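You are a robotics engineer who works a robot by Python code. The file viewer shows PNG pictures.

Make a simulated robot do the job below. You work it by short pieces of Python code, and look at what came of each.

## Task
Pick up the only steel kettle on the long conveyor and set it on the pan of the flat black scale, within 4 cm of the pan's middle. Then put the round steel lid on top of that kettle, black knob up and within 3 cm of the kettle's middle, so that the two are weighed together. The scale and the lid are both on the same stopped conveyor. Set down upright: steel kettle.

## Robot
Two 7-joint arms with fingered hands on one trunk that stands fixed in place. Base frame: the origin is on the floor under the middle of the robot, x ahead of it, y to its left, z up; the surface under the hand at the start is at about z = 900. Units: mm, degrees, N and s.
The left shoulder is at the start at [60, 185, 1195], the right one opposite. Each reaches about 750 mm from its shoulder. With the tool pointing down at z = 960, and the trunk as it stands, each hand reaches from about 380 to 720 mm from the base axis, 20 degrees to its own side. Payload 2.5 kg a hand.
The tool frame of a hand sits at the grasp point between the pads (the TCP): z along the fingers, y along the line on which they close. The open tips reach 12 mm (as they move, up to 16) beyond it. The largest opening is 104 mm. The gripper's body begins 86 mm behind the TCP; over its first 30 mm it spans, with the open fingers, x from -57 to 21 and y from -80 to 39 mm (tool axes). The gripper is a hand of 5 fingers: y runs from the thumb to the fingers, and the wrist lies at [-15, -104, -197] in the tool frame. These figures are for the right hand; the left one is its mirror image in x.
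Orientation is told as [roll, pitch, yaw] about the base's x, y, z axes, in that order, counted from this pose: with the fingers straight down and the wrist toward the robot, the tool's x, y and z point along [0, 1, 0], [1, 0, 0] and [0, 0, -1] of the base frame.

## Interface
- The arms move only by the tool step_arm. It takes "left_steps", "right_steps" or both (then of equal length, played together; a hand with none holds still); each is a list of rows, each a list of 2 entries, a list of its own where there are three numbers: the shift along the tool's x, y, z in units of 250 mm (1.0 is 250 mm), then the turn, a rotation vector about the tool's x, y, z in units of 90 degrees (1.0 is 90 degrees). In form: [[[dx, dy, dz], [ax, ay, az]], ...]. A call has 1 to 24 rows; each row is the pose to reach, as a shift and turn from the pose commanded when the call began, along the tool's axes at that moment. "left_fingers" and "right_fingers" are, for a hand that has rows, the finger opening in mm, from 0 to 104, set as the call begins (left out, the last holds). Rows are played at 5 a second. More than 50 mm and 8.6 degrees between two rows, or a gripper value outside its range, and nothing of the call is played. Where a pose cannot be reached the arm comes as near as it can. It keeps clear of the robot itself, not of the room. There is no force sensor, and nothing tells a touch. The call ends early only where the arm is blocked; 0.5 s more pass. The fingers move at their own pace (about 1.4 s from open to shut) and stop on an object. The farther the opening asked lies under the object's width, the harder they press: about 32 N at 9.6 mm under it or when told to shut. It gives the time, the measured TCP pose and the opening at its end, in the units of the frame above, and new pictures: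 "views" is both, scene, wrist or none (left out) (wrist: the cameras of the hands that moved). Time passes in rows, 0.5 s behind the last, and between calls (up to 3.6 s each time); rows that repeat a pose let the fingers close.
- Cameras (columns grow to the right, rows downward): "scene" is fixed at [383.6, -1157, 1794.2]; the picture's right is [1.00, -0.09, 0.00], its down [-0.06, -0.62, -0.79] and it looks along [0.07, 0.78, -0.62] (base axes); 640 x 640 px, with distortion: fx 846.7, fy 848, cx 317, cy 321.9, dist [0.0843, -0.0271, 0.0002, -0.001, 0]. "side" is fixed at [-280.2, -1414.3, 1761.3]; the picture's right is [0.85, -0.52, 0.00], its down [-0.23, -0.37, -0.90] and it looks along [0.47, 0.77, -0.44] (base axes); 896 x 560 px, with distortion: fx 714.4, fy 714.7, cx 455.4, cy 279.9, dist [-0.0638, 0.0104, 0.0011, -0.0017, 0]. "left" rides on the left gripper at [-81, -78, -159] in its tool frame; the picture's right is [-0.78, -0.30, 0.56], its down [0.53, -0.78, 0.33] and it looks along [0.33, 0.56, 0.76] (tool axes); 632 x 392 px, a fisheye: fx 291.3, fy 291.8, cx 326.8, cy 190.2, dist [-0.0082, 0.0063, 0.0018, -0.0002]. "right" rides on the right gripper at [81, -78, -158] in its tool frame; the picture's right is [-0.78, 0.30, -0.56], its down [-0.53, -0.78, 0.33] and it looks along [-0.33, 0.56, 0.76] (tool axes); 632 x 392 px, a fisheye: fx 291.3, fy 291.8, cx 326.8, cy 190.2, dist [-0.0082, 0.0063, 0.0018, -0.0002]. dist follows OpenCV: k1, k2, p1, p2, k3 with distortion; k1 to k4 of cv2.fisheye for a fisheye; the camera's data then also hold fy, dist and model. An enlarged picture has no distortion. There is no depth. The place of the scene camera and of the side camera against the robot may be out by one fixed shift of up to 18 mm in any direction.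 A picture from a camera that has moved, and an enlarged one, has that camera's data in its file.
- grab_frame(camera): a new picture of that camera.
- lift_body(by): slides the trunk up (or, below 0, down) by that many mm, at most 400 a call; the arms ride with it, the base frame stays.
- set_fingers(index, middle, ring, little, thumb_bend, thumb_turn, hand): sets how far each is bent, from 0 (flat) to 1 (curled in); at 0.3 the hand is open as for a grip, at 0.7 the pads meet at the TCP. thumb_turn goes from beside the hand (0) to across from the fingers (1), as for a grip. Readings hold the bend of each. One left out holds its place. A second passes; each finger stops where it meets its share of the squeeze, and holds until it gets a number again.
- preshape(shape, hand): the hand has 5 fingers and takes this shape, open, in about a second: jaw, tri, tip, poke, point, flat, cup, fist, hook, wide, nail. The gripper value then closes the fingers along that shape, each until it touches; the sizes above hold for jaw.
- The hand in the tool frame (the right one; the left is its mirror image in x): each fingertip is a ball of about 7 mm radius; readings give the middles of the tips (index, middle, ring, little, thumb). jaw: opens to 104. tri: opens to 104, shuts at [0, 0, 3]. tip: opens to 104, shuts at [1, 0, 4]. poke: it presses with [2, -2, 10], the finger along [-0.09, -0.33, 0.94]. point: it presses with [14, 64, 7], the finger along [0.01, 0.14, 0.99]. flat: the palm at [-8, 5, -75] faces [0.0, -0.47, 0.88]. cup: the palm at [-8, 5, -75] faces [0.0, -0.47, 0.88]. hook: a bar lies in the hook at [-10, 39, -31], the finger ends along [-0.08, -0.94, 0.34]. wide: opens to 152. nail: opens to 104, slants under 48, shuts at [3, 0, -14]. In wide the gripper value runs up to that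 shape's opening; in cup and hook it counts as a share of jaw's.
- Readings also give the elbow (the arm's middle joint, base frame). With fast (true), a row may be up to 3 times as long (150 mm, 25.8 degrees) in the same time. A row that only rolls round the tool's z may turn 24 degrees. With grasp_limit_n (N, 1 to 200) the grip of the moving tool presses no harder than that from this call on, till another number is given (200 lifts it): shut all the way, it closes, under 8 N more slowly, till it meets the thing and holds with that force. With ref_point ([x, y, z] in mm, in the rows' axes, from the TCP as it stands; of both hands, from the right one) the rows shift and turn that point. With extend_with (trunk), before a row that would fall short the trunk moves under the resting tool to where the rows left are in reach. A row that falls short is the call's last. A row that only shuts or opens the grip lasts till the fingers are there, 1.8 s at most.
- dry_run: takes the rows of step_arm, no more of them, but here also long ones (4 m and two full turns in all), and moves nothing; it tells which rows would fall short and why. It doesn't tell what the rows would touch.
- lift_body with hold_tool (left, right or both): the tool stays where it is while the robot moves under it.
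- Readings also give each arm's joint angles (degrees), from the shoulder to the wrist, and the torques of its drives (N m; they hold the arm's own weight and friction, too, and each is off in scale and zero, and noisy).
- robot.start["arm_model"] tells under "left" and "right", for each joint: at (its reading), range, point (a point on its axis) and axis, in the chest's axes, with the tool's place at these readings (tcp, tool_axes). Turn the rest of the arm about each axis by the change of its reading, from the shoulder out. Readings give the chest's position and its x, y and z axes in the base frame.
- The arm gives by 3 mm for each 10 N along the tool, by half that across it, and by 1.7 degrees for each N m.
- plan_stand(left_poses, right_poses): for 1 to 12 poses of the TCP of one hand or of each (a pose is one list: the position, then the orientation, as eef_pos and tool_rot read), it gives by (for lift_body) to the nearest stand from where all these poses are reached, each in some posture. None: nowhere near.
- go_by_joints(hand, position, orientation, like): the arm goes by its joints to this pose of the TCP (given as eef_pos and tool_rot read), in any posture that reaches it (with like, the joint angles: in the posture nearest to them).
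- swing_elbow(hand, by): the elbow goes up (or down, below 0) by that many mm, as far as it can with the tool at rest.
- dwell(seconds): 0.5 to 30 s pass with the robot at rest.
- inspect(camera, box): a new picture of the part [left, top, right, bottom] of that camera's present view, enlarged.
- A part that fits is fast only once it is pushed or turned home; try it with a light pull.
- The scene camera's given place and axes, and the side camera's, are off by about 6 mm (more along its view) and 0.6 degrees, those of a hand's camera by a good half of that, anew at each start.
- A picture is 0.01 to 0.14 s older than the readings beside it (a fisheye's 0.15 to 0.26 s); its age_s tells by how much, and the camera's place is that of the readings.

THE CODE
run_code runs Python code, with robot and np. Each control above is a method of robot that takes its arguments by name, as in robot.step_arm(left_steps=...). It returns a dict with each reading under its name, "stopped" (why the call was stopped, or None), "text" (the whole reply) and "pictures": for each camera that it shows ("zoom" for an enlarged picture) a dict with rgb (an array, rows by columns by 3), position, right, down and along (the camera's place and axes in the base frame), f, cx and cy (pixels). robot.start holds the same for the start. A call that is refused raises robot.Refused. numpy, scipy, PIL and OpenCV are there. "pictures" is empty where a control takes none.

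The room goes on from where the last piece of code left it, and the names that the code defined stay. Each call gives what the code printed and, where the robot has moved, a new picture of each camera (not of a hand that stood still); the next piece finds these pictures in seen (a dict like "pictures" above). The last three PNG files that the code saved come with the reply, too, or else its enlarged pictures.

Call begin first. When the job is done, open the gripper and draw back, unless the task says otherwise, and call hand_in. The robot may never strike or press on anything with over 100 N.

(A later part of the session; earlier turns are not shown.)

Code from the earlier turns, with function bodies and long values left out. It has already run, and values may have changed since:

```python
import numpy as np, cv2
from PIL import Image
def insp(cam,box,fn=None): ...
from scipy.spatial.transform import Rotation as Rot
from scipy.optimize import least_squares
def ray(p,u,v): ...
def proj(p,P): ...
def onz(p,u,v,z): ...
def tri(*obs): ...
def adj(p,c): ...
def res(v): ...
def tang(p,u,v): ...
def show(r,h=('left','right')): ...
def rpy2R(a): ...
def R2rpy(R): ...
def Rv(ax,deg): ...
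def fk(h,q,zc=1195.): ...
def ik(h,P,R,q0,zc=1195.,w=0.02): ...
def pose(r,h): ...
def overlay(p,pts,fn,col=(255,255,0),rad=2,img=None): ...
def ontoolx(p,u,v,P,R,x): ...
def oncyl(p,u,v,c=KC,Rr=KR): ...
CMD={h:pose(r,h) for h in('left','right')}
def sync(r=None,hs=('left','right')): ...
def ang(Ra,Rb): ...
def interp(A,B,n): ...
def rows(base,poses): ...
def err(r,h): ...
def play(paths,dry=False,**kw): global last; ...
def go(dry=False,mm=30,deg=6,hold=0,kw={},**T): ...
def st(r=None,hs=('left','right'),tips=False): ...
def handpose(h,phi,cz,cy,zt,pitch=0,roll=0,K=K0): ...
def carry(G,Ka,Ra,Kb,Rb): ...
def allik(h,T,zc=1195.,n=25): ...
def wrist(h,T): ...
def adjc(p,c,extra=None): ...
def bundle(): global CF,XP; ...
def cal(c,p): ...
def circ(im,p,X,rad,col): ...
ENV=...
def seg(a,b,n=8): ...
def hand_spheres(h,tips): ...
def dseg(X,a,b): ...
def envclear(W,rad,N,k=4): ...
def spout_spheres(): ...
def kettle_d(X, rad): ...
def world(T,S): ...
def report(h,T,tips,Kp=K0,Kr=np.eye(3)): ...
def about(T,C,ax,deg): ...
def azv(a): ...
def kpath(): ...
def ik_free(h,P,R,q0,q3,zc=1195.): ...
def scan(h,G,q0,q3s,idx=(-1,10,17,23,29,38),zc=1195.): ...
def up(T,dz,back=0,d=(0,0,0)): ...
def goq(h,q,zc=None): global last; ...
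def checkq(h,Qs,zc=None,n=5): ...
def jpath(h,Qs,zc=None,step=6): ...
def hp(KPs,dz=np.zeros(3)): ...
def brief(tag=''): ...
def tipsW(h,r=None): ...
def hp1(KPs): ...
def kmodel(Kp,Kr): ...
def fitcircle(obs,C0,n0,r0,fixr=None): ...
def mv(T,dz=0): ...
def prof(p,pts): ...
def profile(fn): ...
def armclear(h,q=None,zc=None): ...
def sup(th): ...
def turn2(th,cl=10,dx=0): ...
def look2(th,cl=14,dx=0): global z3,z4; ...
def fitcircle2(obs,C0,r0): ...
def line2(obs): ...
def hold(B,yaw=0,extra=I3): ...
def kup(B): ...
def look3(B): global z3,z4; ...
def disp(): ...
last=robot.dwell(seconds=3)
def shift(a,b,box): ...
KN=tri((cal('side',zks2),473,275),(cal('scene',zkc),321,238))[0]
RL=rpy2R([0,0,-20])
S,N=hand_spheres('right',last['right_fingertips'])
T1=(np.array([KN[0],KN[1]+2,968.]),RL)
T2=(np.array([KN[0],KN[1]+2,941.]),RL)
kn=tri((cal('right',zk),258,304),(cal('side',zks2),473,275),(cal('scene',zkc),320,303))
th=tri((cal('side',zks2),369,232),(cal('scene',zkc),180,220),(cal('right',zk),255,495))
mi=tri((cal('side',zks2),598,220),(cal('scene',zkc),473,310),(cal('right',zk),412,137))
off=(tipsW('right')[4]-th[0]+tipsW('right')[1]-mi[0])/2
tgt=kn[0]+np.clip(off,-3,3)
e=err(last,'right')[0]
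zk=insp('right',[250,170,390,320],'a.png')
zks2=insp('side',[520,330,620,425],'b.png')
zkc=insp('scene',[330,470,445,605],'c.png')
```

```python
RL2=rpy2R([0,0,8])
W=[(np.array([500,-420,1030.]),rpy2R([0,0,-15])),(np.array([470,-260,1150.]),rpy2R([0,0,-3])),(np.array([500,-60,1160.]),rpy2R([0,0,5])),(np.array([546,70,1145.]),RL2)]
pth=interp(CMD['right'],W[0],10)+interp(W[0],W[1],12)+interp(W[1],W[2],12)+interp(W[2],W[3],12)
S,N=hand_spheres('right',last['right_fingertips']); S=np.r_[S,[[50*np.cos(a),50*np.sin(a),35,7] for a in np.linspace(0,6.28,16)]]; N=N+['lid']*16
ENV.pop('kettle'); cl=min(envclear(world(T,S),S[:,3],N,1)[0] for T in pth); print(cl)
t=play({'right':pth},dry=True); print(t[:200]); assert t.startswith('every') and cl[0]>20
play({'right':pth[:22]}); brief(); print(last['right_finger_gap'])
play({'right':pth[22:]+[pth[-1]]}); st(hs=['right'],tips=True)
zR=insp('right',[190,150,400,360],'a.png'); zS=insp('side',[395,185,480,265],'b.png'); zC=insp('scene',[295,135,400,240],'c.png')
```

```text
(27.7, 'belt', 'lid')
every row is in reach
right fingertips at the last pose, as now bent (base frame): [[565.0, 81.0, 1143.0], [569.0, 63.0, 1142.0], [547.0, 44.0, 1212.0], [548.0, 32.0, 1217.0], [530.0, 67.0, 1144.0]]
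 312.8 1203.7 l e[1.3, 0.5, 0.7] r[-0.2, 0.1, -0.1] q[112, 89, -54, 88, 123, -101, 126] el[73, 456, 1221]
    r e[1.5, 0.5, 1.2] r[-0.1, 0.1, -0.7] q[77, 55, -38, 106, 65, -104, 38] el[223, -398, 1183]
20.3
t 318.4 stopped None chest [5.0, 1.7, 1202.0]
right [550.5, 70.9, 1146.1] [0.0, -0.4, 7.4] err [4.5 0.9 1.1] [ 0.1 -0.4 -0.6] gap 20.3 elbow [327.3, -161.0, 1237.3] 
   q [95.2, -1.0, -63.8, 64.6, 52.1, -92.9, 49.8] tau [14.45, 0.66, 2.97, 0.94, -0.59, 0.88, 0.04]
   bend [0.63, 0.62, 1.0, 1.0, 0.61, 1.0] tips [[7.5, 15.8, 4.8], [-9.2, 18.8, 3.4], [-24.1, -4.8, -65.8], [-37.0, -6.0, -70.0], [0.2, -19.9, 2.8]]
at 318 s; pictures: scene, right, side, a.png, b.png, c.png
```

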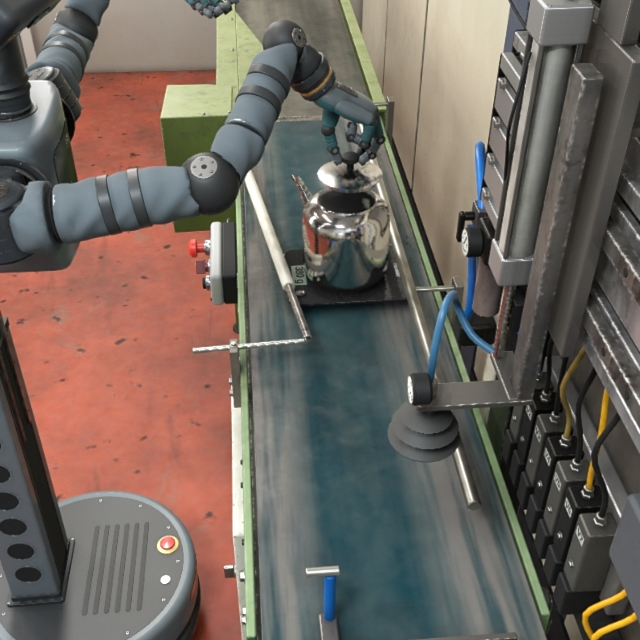

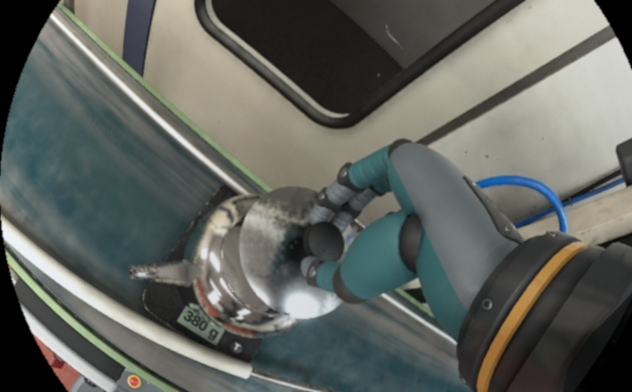

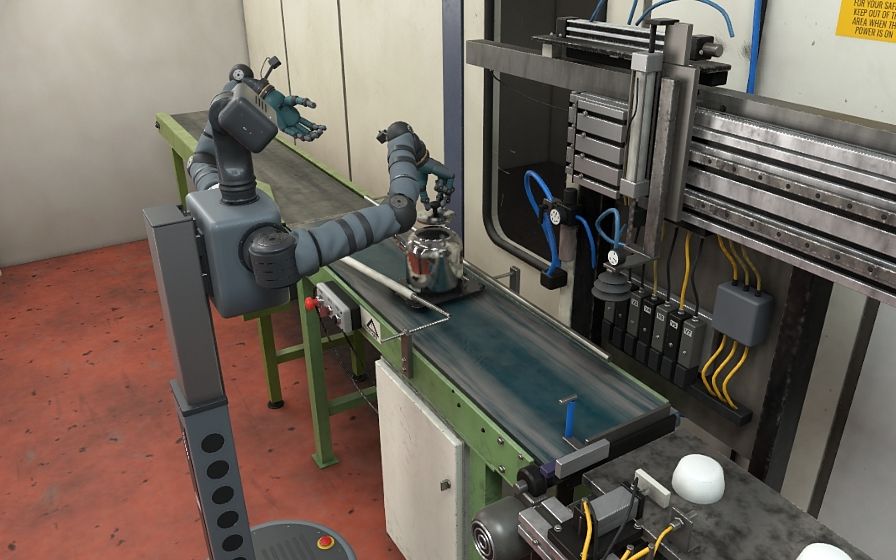

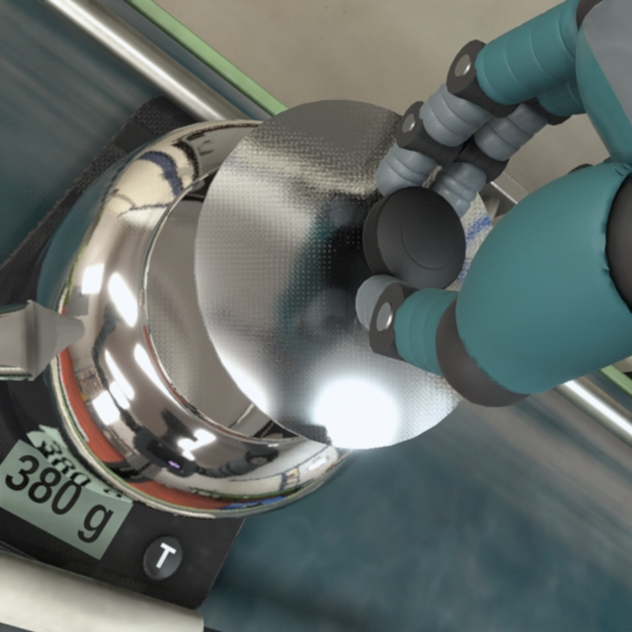

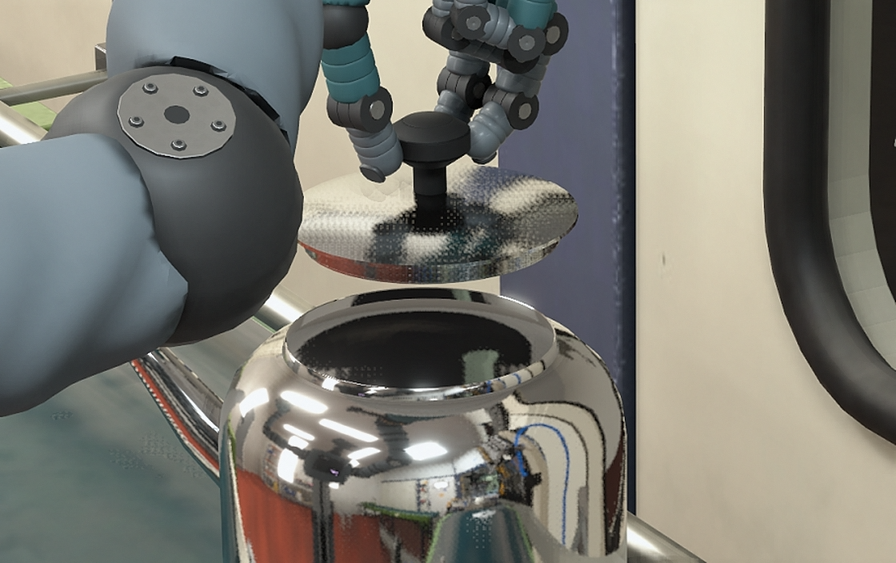

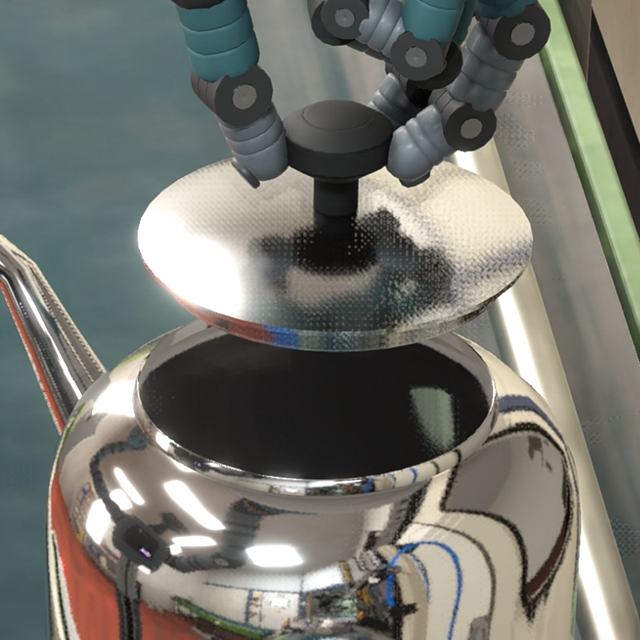

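```python
def fitc(obs,C0,r0,level=False,fixr=False):
    t=np.linspace(0,2*np.pi,3000); rays=[ray(p,u,w) for p,pts in obs for u,w in pts]
    def f(v):
        R=Rot.from_rotvec([v[3]/100,v[4]/100,0]).as_matrix(); X=v[:3]+v[5]*(np.outer(np.cos(t),R[:,0])+np.outer(np.sin(t),R[:,1]))
        return np.r_[[np.linalg.norm(np.cross(X-o,d),axis=1).min() for o,d in rays],v[3:5]*(10 if level else 0),(v[5]-r0)*(10 if fixr else 0)]
    s=least_squares(f,np.r_[C0,0.01,0.01,r0],jac='3-point'); v=s.x
    return v[:3].round(1),Rot.from_rotvec([v[3]/100,v[4]/100,0]).as_matrix()[:,2].round(3),round(v[5],1),round(np.abs(s.fun).max(),1)
cR,cS,cC=cal('right',zR),cal('side',zS),cal('scene',zC)
lidR=(cR,[(195,250),(212,180),(260,124),(335,100),(395,110),(210,335),(255,403),(310,440),(360,449),(420,433),(460,402)])
lidS=(cS,[(310,195),(350,175),(500,168),(550,182),(578,212),(555,243),(500,259),(430,266),(370,263),(320,249)])
lidC=(cC,[(138,238),(160,198),(215,163),(460,168),(510,198),(534,245),(505,290),(440,320),(340,333),(240,320),(170,287)])
rimR=(cR,[(200,177),(165,215),(145,270),(146,340),(175,395),(220,428),(265,441)])
rimS=(cS,[(284,343),(305,315),(360,294),(425,288),(490,293),(535,310),(557,338),(535,368),(480,386),(420,391),(350,385),(305,368)])
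rimC=(cC,[(135,388),(155,350),(190,324),(460,338),(487,365),(497,398),(475,440),(410,470),(320,482),(235,472),(170,447),(143,418)])
for nm,L_,R_ in(('all',[lidR,lidS,lidC],[rimR,rimS,rimC]),('scene+side',[lidS,lidC],[rimS,rimC]),('scene+right',[lidR,lidC],[rimR,rimC])):
    a=fitc(L_,np.array([551,70,1114.]),52.8); b=fitc(R_,np.array([548,70,1067.]),49.5,level=True); print(nm,a,b,'diff',(a[0]-b[0]).round(1))
```

```text
all (array([ 552.1,   67.9, 1114.3]), array([-0.006,  0.008,  1.   ]), np.float64(52.5), np.float64(1.7)) (array([ 547.9,   71.2, 1065.7]), array([-0., -0.,  1.]), np.float64(49.4), np.float64(1.4)) diff [ 4.2 -3.3 48.6]
scene+side (array([ 551.2,   67.1, 1114.6]), array([-0.005,  0.013,  1.   ]), np.float64(52.6), np.float64(1.2)) (array([ 547.2,   70.5, 1066. ]), array([-0.,  0.,  1.]), np.float64(49.7), np.float64(0.8)) diff [ 4.  -3.4 48.6]
scene+right (array([ 552.2,   67.8, 1114.5]), array([-0.005,  0.005,  1.   ]), np.float64(52.6), np.float64(1.5)) (array([ 548. ,   71.1, 1065.4]), array([-0., -0.,  1.]), np.float64(49.3), np.float64(1.3)) diff [ 4.2 -3.3 49.1]
at 318 s; pictures: none, as the robot has not moved
```

```python
m0=pose(last,'right')[0]; want=m0+[-4.2,3.3,-33]
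go(right=(CMD['right'][0]+[-4.2,3.3,-33],CMD['right'][1]),mm=5,hold=2); print('want',want,'got',last['right_eef_pos'])
zR=insp('right',[190,150,400,360],'a.png'); zS=insp('side',[395,195,480,275],'b.png'); zC=insp('scene',[295,145,400,250],'c.png')
```

```text
want [ 546.3   74.2 1113.1] got [544.4, 73.8, 1114.2]
at 321 s; pictures: scene, right, side, a.png, b.png, c.png
```

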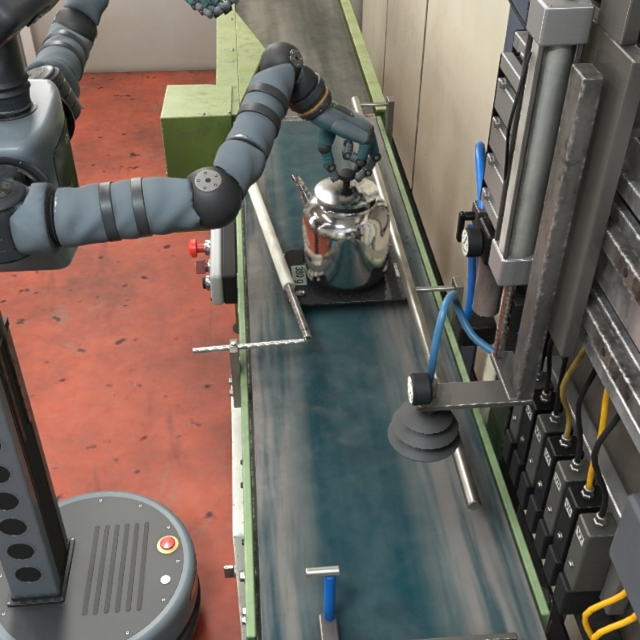

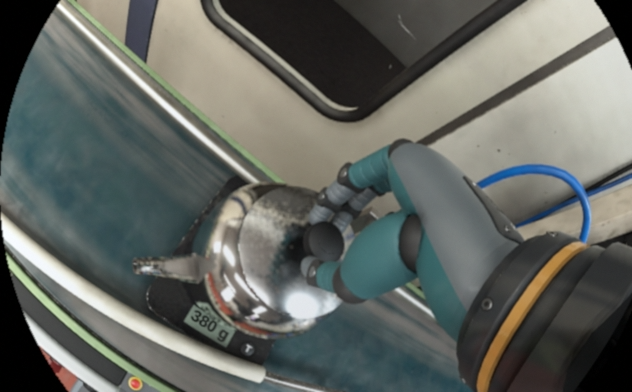

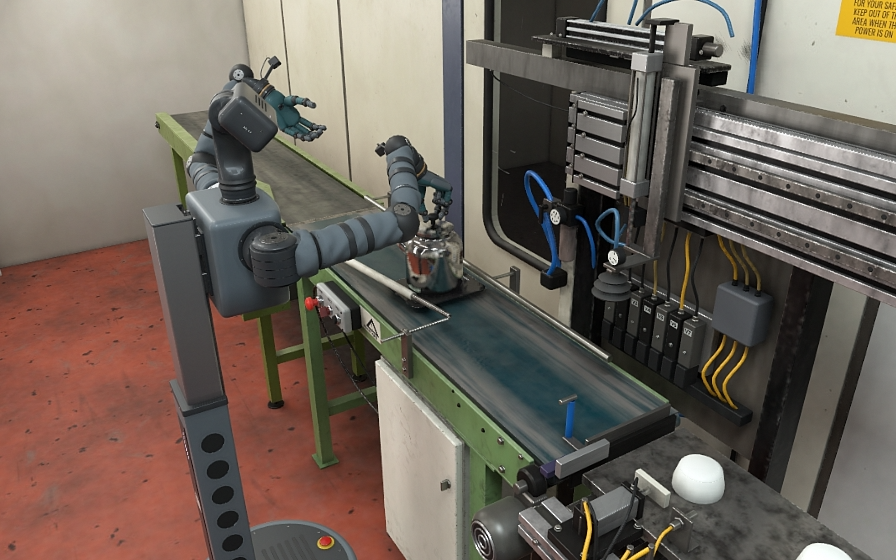

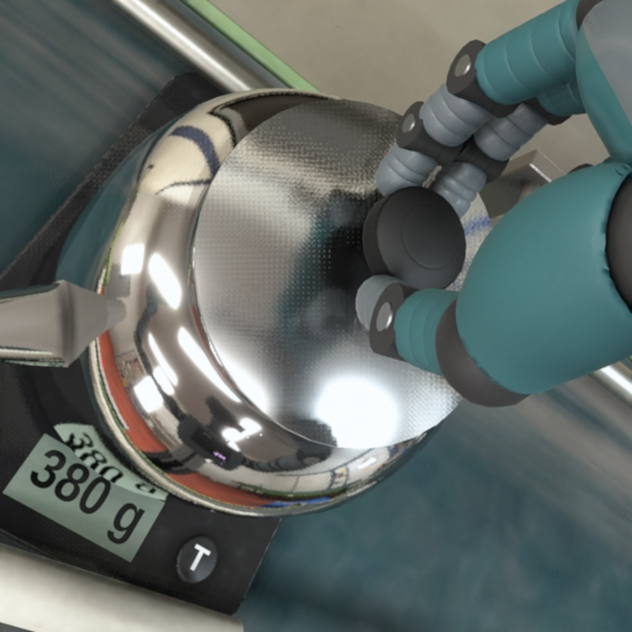

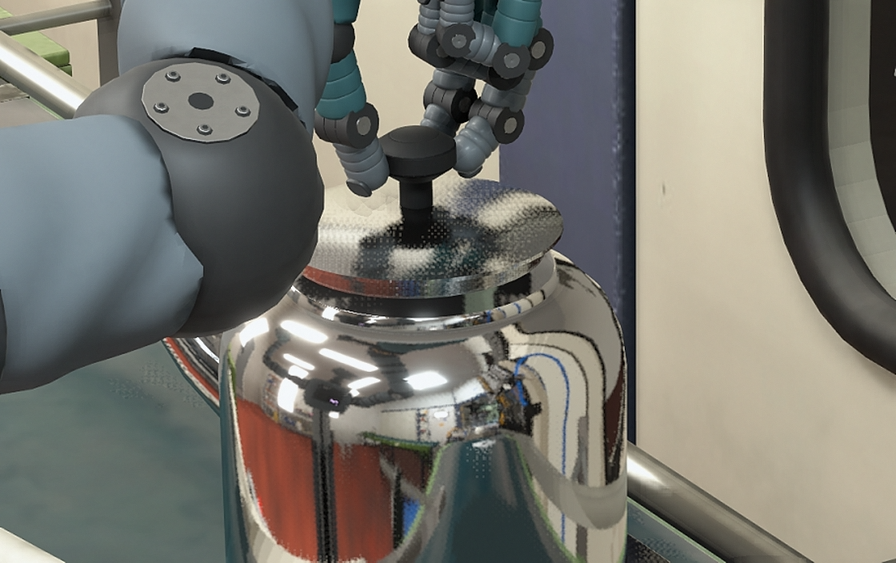

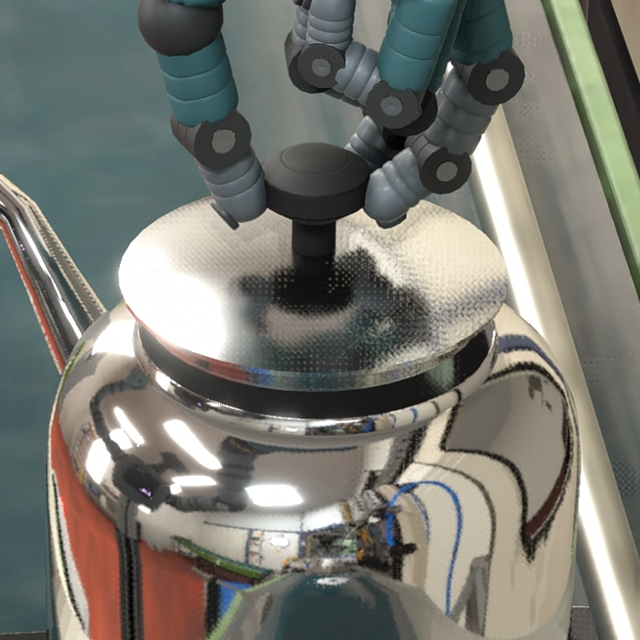

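```python
k0=tri((cC,338,115),(cS,432,120))[0]; k1=tri((cal('scene',zC),316,158),(cal('side',zS),418,134))[0]
d=np.array([4.1,-3.35,48.6])+(k1-k0); print('lid edge minus rim',d)
a=fitc([(cal('side',zS),[(480,180),(535,194),(564,225),(541,256),(486,273),(416,280),(356,277)]),(cal('scene',zC),[(119,278),(141,237),(195,202),(430,203),(485,236),(509,283),(482,329),(418,360),(318,373),(220,360),(150,327)])],np.array([547,70,1082.]),52.6,fixr=True); print(a,(a[0]-[547.2,70.5,1066]).round(1))
dd=(d+a[0]-[547.2,70.5,1066])/2
ims=[]; P0=CMD['right'][0]+[-dd[0],-dd[1],0]
for dz in(-4,-9,-12):
    go(right=(P0+[0,0,dz],CMD['right'][1]),mm=1.5,hold=2); ims.append(disp()); print(dz,last['right_eef_pos'],last['right_joint torques'])
Image.fromarray(np.hstack(ims)).save('a.png')
zS=insp('side',[395,195,480,275],'b.png'); zC=insp('scene',[295,145,400,250],'c.png')
```

```text
lid edge minus rim [-0.6  -0.35 16.5 ]
(array([ 546.6,   70.7, 1082.3]), array([-0.001,  0.012,  1.   ]), np.float64(52.6), np.float64(0.8)) [-0.6  0.2 16.3]
-4 [546.0, 73.2, 1111.1] [15.07, 0.63, 3.33, 0.99, -0.61, 0.83, 0.02]
-9 [546.5, 73.0, 1106.7] [13.22, -1.08, 2.68, 0.73, -0.22, 0.49, -0.07]
-12 [546.7, 73.0, 1106.3] [11.17, -0.16, 1.98, 0.45, -0.07, 0.25, -0.12]
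at 324 s; pictures: scene, right, side, a.png, b.png, c.png
```

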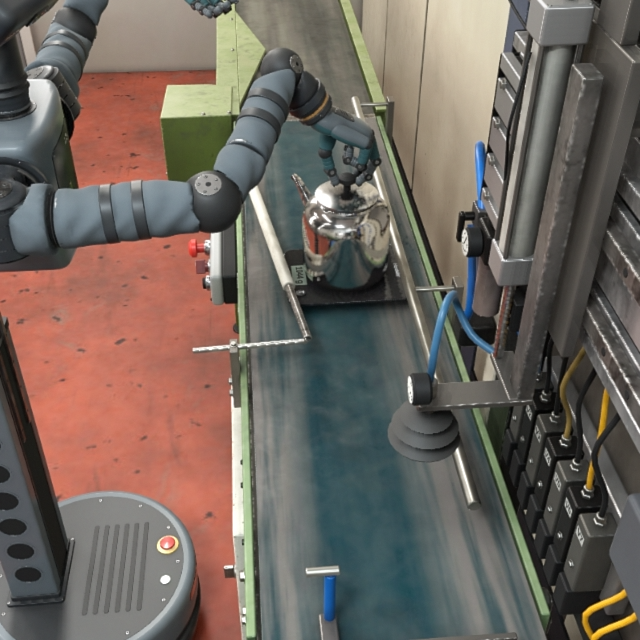

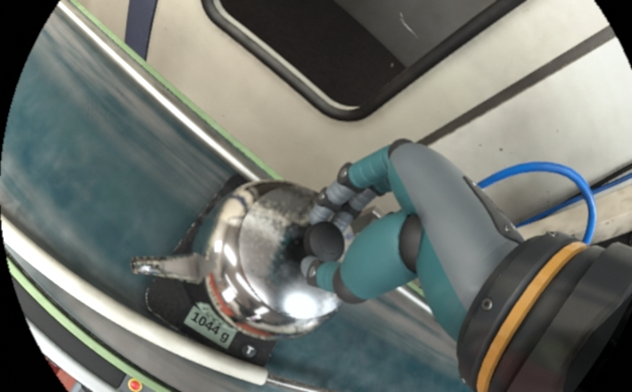

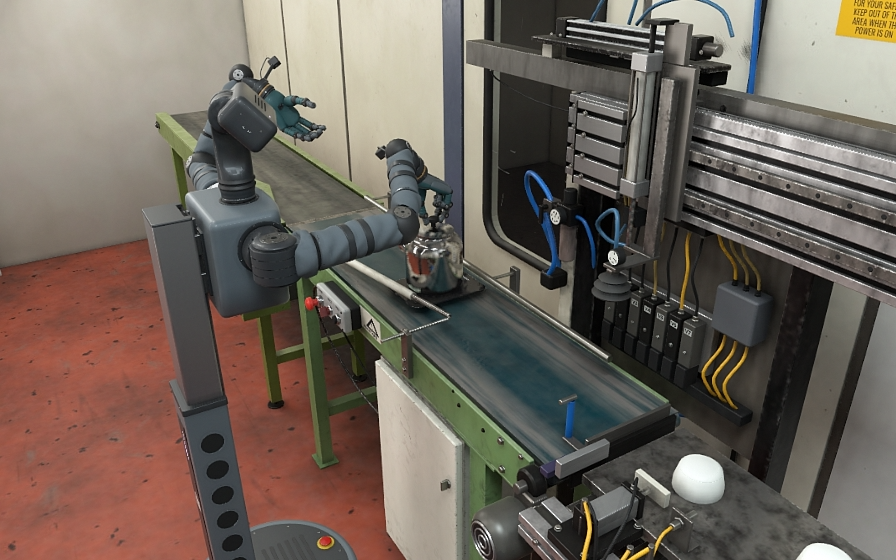

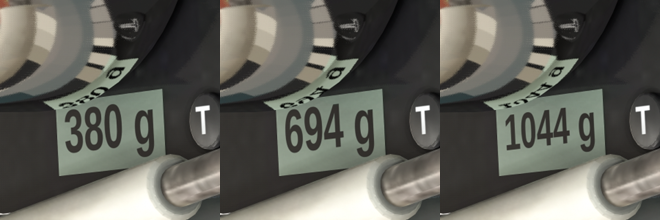

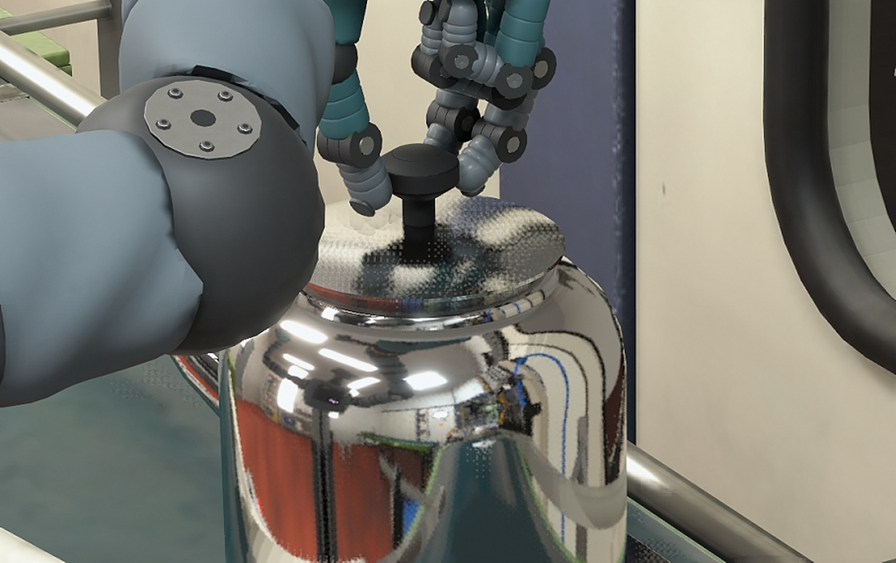

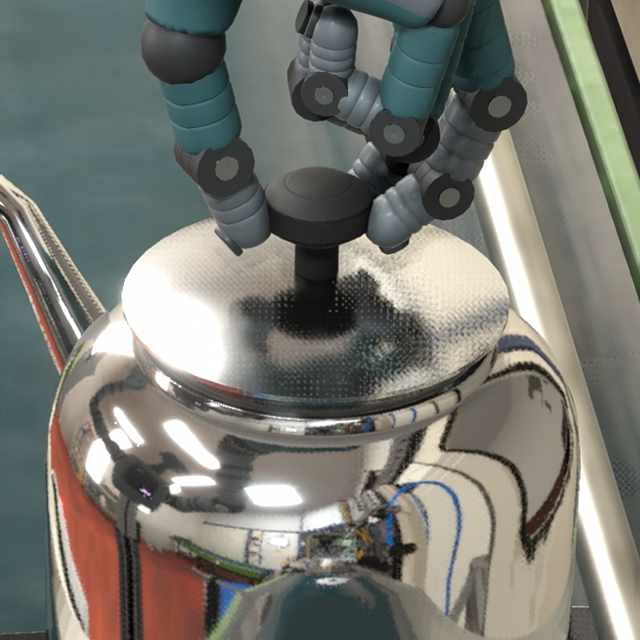

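```python
k2=tri((cal('scene',zC),318,182),(cal('side',zS),421,152))[0]; print('offset now',(dd+k2-k1).round(1))
print('skirt',fitc([(cC,[(180,307),(200,322),(250,341),(330,351),(400,346),(450,331),(485,309)]),(cS,[(308,253),(330,268),(380,280),(430,283),(490,277),(540,260)])],np.array([551,67,1106.]),47,level=True))
go(right=(P0+[0,0,-4],CMD['right'][1]),mm=2,hold=2)
insp('scene',[310,180,385,225],'a.png'); insp('side',[405,220,465,255],'b.png'); insp('right',[215,180,335,335],'c.png')
```

```text
offset now [ 0.  -1.   9.7]
skirt (array([ 549.5,   65.7, 1107.6]), array([-0.,  0.,  1.]), np.float64(47.3), np.float64(0.4))
at 326 s; pictures: scene, right, side, a.png, b.png, c.png
```

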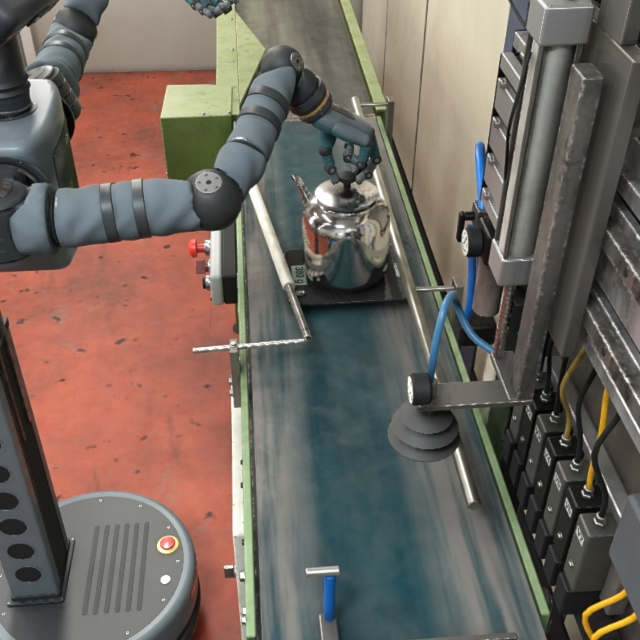

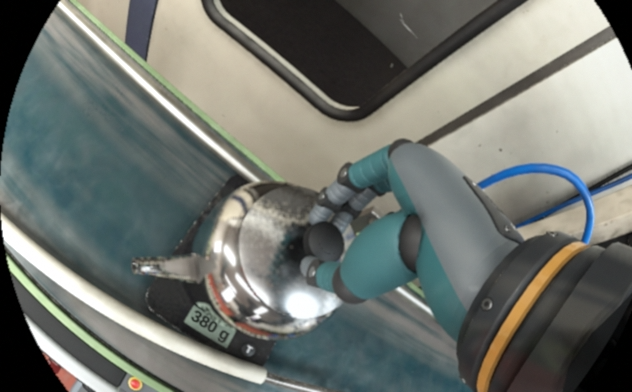

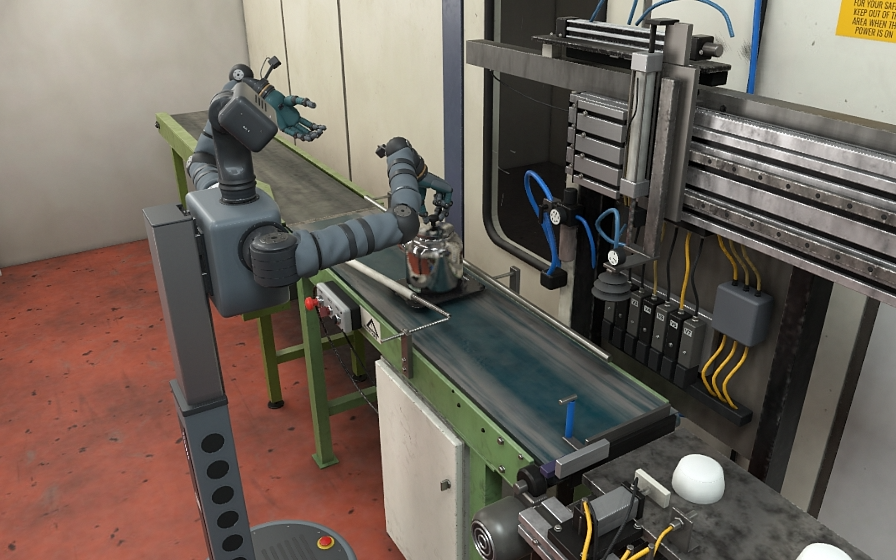

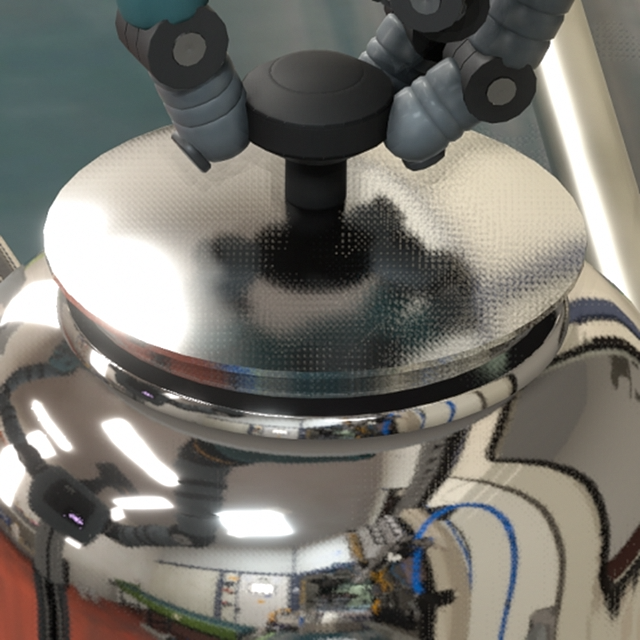

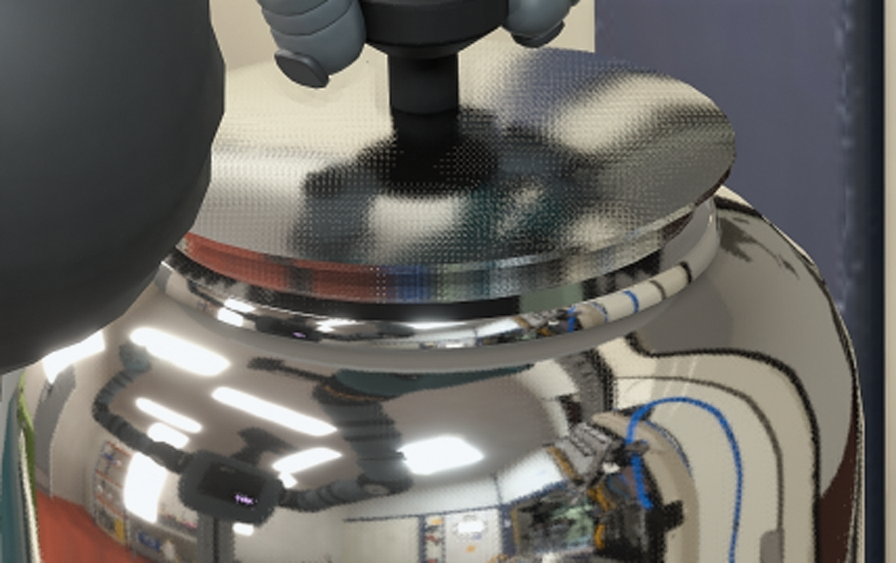

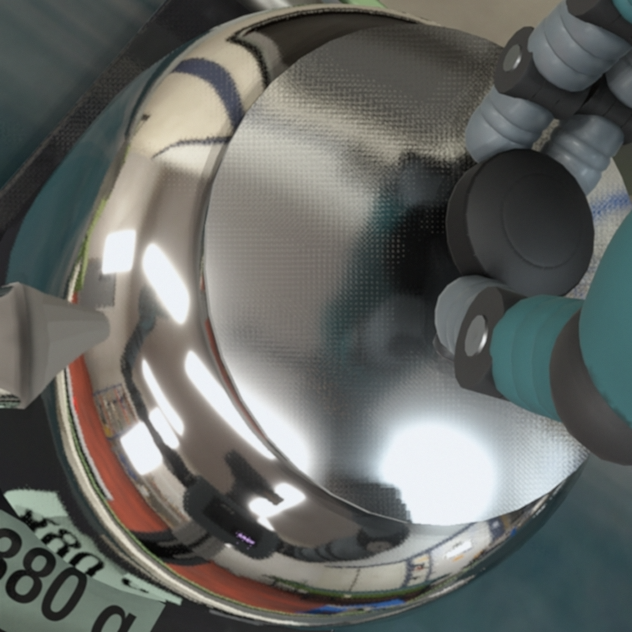

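```python
Rl=CMD['right'][1]
go(right=(P0+[0,0,-8.5],Rl),mm=1.5,hold=1); ims=[disp()]; print(last['right_eef_pos'])
for rad in(1.5,2.8):
    pth=[(P0+[rad*np.cos(a),rad*np.sin(a),-8.5],Rl) for a in np.linspace(0,2*np.pi,15)]+[(P0+[0,0,-8.5],Rl)]*2
    play({'right':pth}); ims.append(disp()); print(rad,last['right_eef_pos'],last['right_joint torques'])
go(right=(P0+[0,0,-11.5],Rl),mm=1,hold=2); ims.append(disp()); print(last['right_eef_pos'],last['right_joint torques'])
Image.fromarray(np.hstack(ims)).save('c.png')
insp('scene',[310,180,385,225],'a.png'); insp('side',[405,220,465,255],'b.png')
```

```text
[546.6, 72.2, 1105.2]
1.5 [547.0, 72.3, 1105.2] [14.22, -1.49, 2.82, 1.37, -0.34, 0.98, 0.14]
2.8 [545.0, 73.6, 1106.5] [14.26, 0.87, 3.01, 1.15, -0.61, 0.67, 0.06]
[545.1, 73.1, 1104.8] [12.17, 0.11, 2.17, 0.43, -0.36, 0.28, -0.07]
at 335 s; pictures: scene, right, side, c.png, a.png, b.png
```

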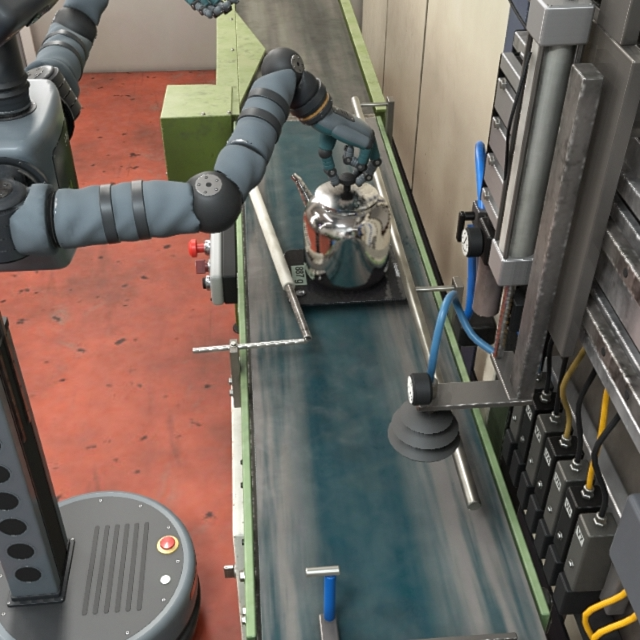

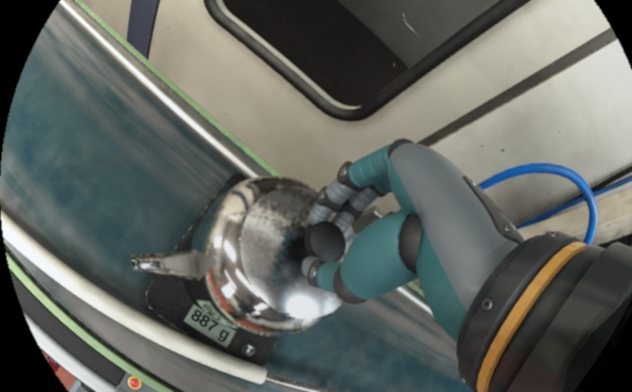

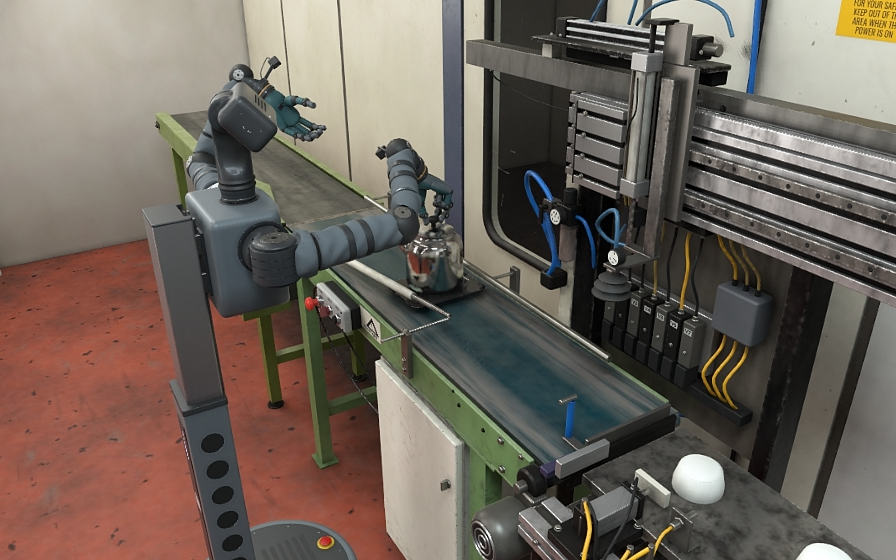

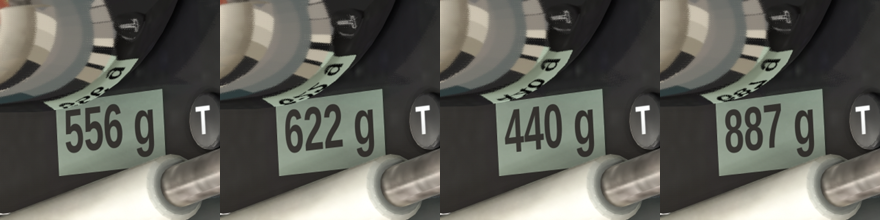

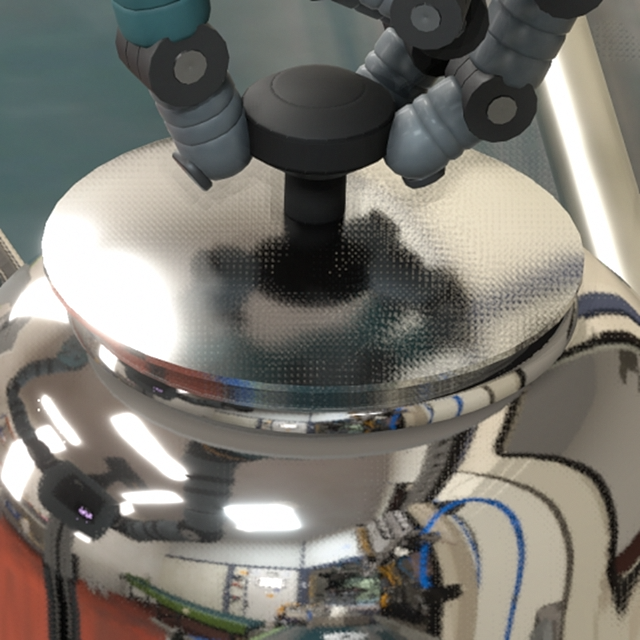

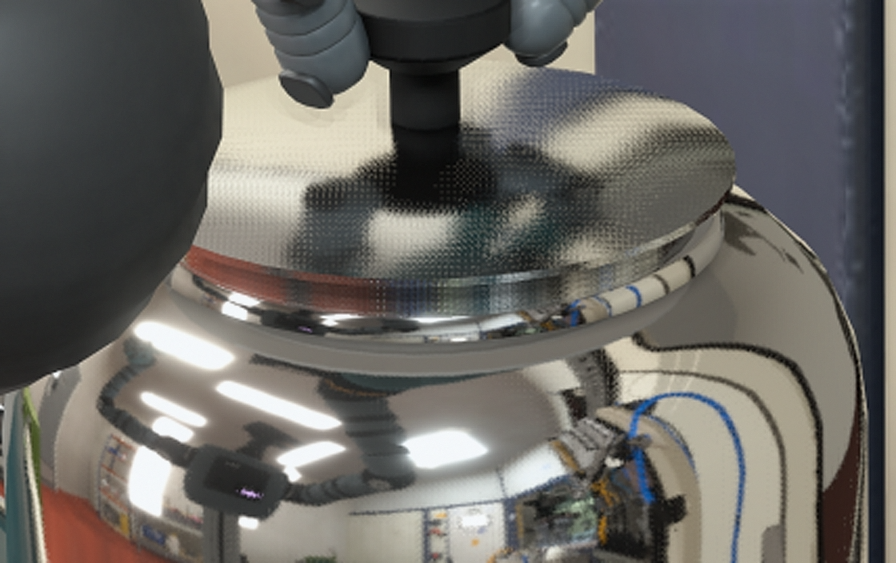

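```python
go(right=(P0+[0,0,-4],Rl),mm=2,hold=2); print(last['right_eef_pos'])
# left camera pose: look at the rim from the near-left side
camoff=np.array([-81,-78,-159.]); cax=np.array([[-0.78,-0.30,0.56],[0.53,-0.78,0.33],[0.33,0.56,0.76]])
P,R=pose(last,'left'); S,N=hand_spheres('left',last['left_fingertips'])
print('cam',(P+R@camoff).round(),(R@cax[2]).round(2),last['left_joint angles'])
best=None
for yaw in(-40,-20,0,20,40):
  for roll in(-90,-70,-50):
    for pit in(-10,10,30):
      Rn=rpy2R([roll,pit,yaw]); cp=np.array([300,190,1170.]); Pn=cp-Rn@camoff
      v=np.array([548,70,1070.])-cp; c=cax@(Rn.T@v); u=326.8+291*np.arctan2(np.hypot(c[0],c[1]),c[2])*c[0]/np.hypot(c[0],c[1]); w=190+291*np.arctan2(np.hypot(c[0],c[1]),c[2])*c[1]/np.hypot(c[0],c[1])
      W_=world((Pn,Rn),S); dk=(dseg(W_,[548,70,930],[548,70,1300])-75-S[:,3]).min()
      if 390<u<520 and 80<w<300: print(yaw,roll,pit,Pn.round(),round(u),round(w),round(dk),envclear(W_,S[:,3],N,1),round(ang(R,Rn)))
```

```text
[546.1, 73.7, 1110.0]
cam [ 320.  495. 1450.] [ 0.3  -0.66 -0.69] [112.0, 88.9, -54.0, 88.7, 122.8, -100.8, 127.0]
20 -50 -10 [ 423.  160. 1022.] 430 119 49 [(45.8, 'white', 'tip4')] 85
40 -90 30 [ 423.   86. 1061.] 400 174 20 [(26.6, 'white', 'prox3')] 37
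40 -70 -10 [ 454.  161. 1055.] 436 222 44 [(65.8, 'white', 'palm')] 76
40 -70 10 [ 420.  132. 1028.] 447 170 44 [(16.6, 'white', 'dist3')] 56
40 -70 30 [ 380.   98. 1018.] 471 123 63 [(18.9, 'white', 'dist2')] 36
40 -50 -10 [ 426.  204. 1022.] 516 166 95 [(41.3, 'white', 'tip4')] 80
40 -50 10 [382. 168. 995.] 517 111 95 [(-2.3, 'white', 'tip2')] 62
at 336 s; pictures: scene, right, side
```

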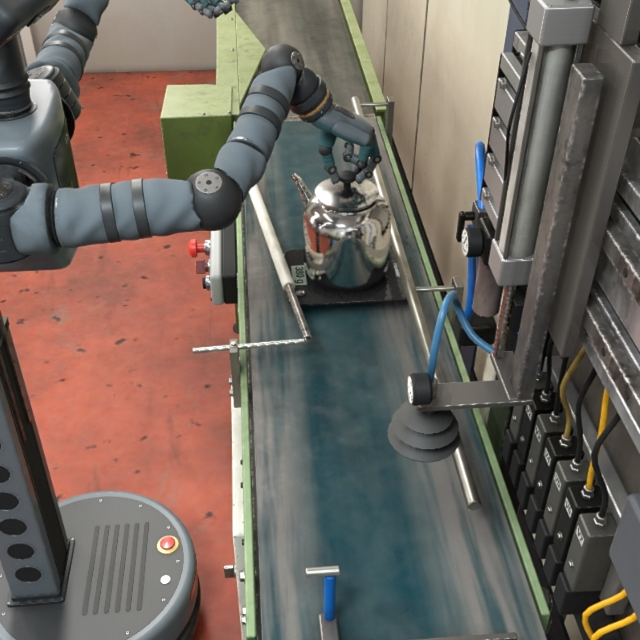

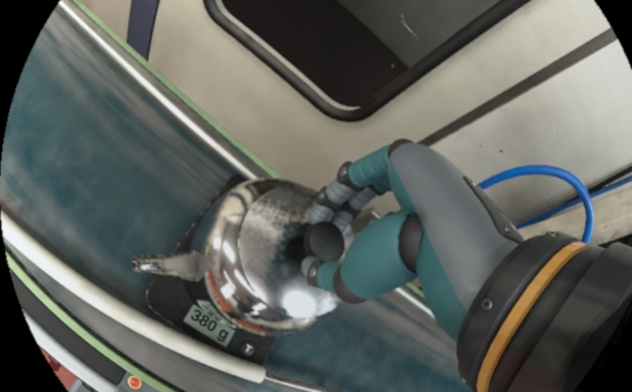

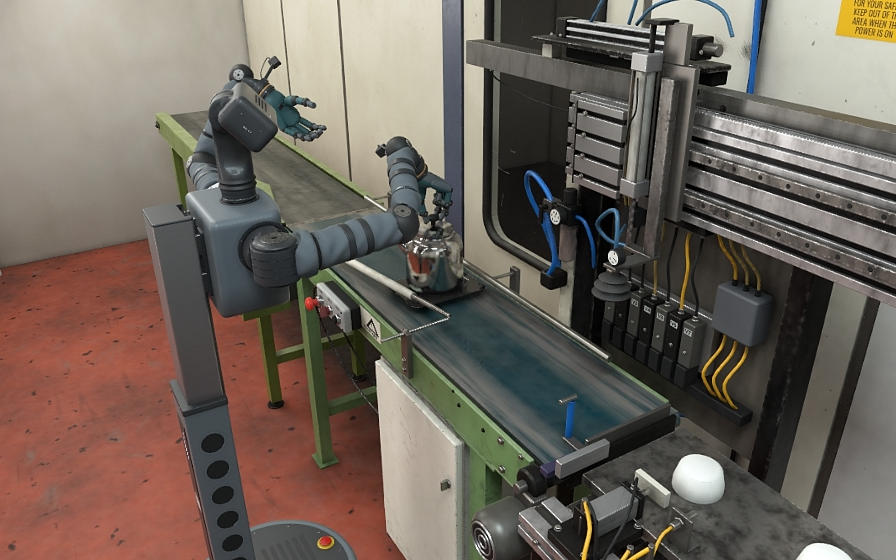

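```python
zC=insp('scene',[310,180,385,225],'a.png'); zS=insp('side',[405,220,465,255],'b.png')
def guide(z,cam,fn,lidc,rimc):
    p=cal(cam,z); im=Image.fromarray(z['rgb']); t=np.linspace(0,2*np.pi,90); c=np.stack([np.cos(t),np.sin(t),0*t],1)
    overlay(p,np.array(lidc)+52.6*c,None,(255,255,0),1,im); overlay(p,np.array(rimc)+49.6*c,fn,(255,0,0),1,im)
guide(zC,'scene','a.png',[547,70.3,1079],[549,70.5,1066]); guide(zS,'side','b.png',[547,70.3,1079],[549,70.5,1066])
```

```text
at 336 s; pictures: a.png, b.png
```

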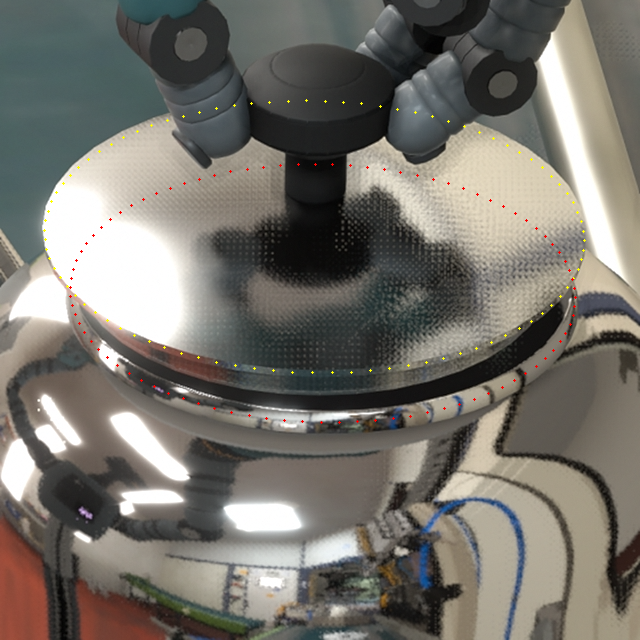

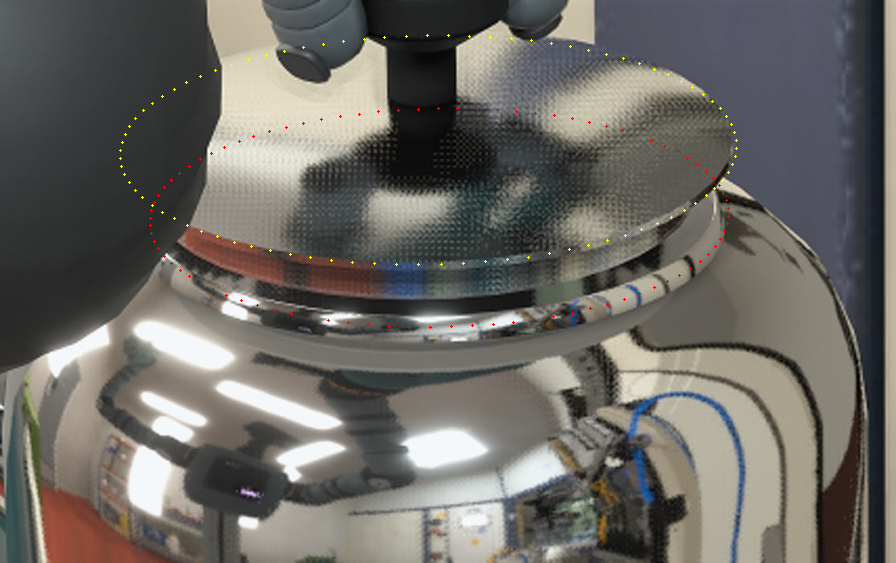

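```python
S_0=np.array([547,70.7,1070.7]); HL=CMD['right']
def lidpose(S_,tilt):
    D=Rv([1,0,0],tilt); return np.array(S_,float)+D@(HL[0]-S_0),D@HL[1]
ims=[]
go(right=lidpose([549,74.2,1074],5),mm=1.5,deg=1,hold=1)
go(right=lidpose([549,74.2,1067.8],5),mm=1,hold=2); ims.append(disp()); print(last['right_eef_pos'],err(last,'right'))
insp('scene',[310,180,385,225],'c.png')
go(right=lidpose([549,70.8,1067.2],5),mm=.7,hold=2); ims.append(disp()); print(last['right_eef_pos'],err(last,'right'))
zC=insp('scene',[310,180,385,225]); zS=insp('side',[405,220,465,255],'b.png')
im=Image.fromarray(zC['rgb']); im.paste(Image.fromarray(np.hstack(ims)).resize((300,150)),(0,490)); im.save('a.png')
```

```text
[546.9, 73.8, 1107.1] (array([2.5, 0.2, 1.9]), array([-0.1, -0.3, -0.2]))
[548.0, 71.3, 1108.0] (array([3.6, 1.1, 3.4]), array([-0.1, -0.3, -0.2]))
at 341 s; pictures: scene, right, side, c.png, b.png, a.png
```

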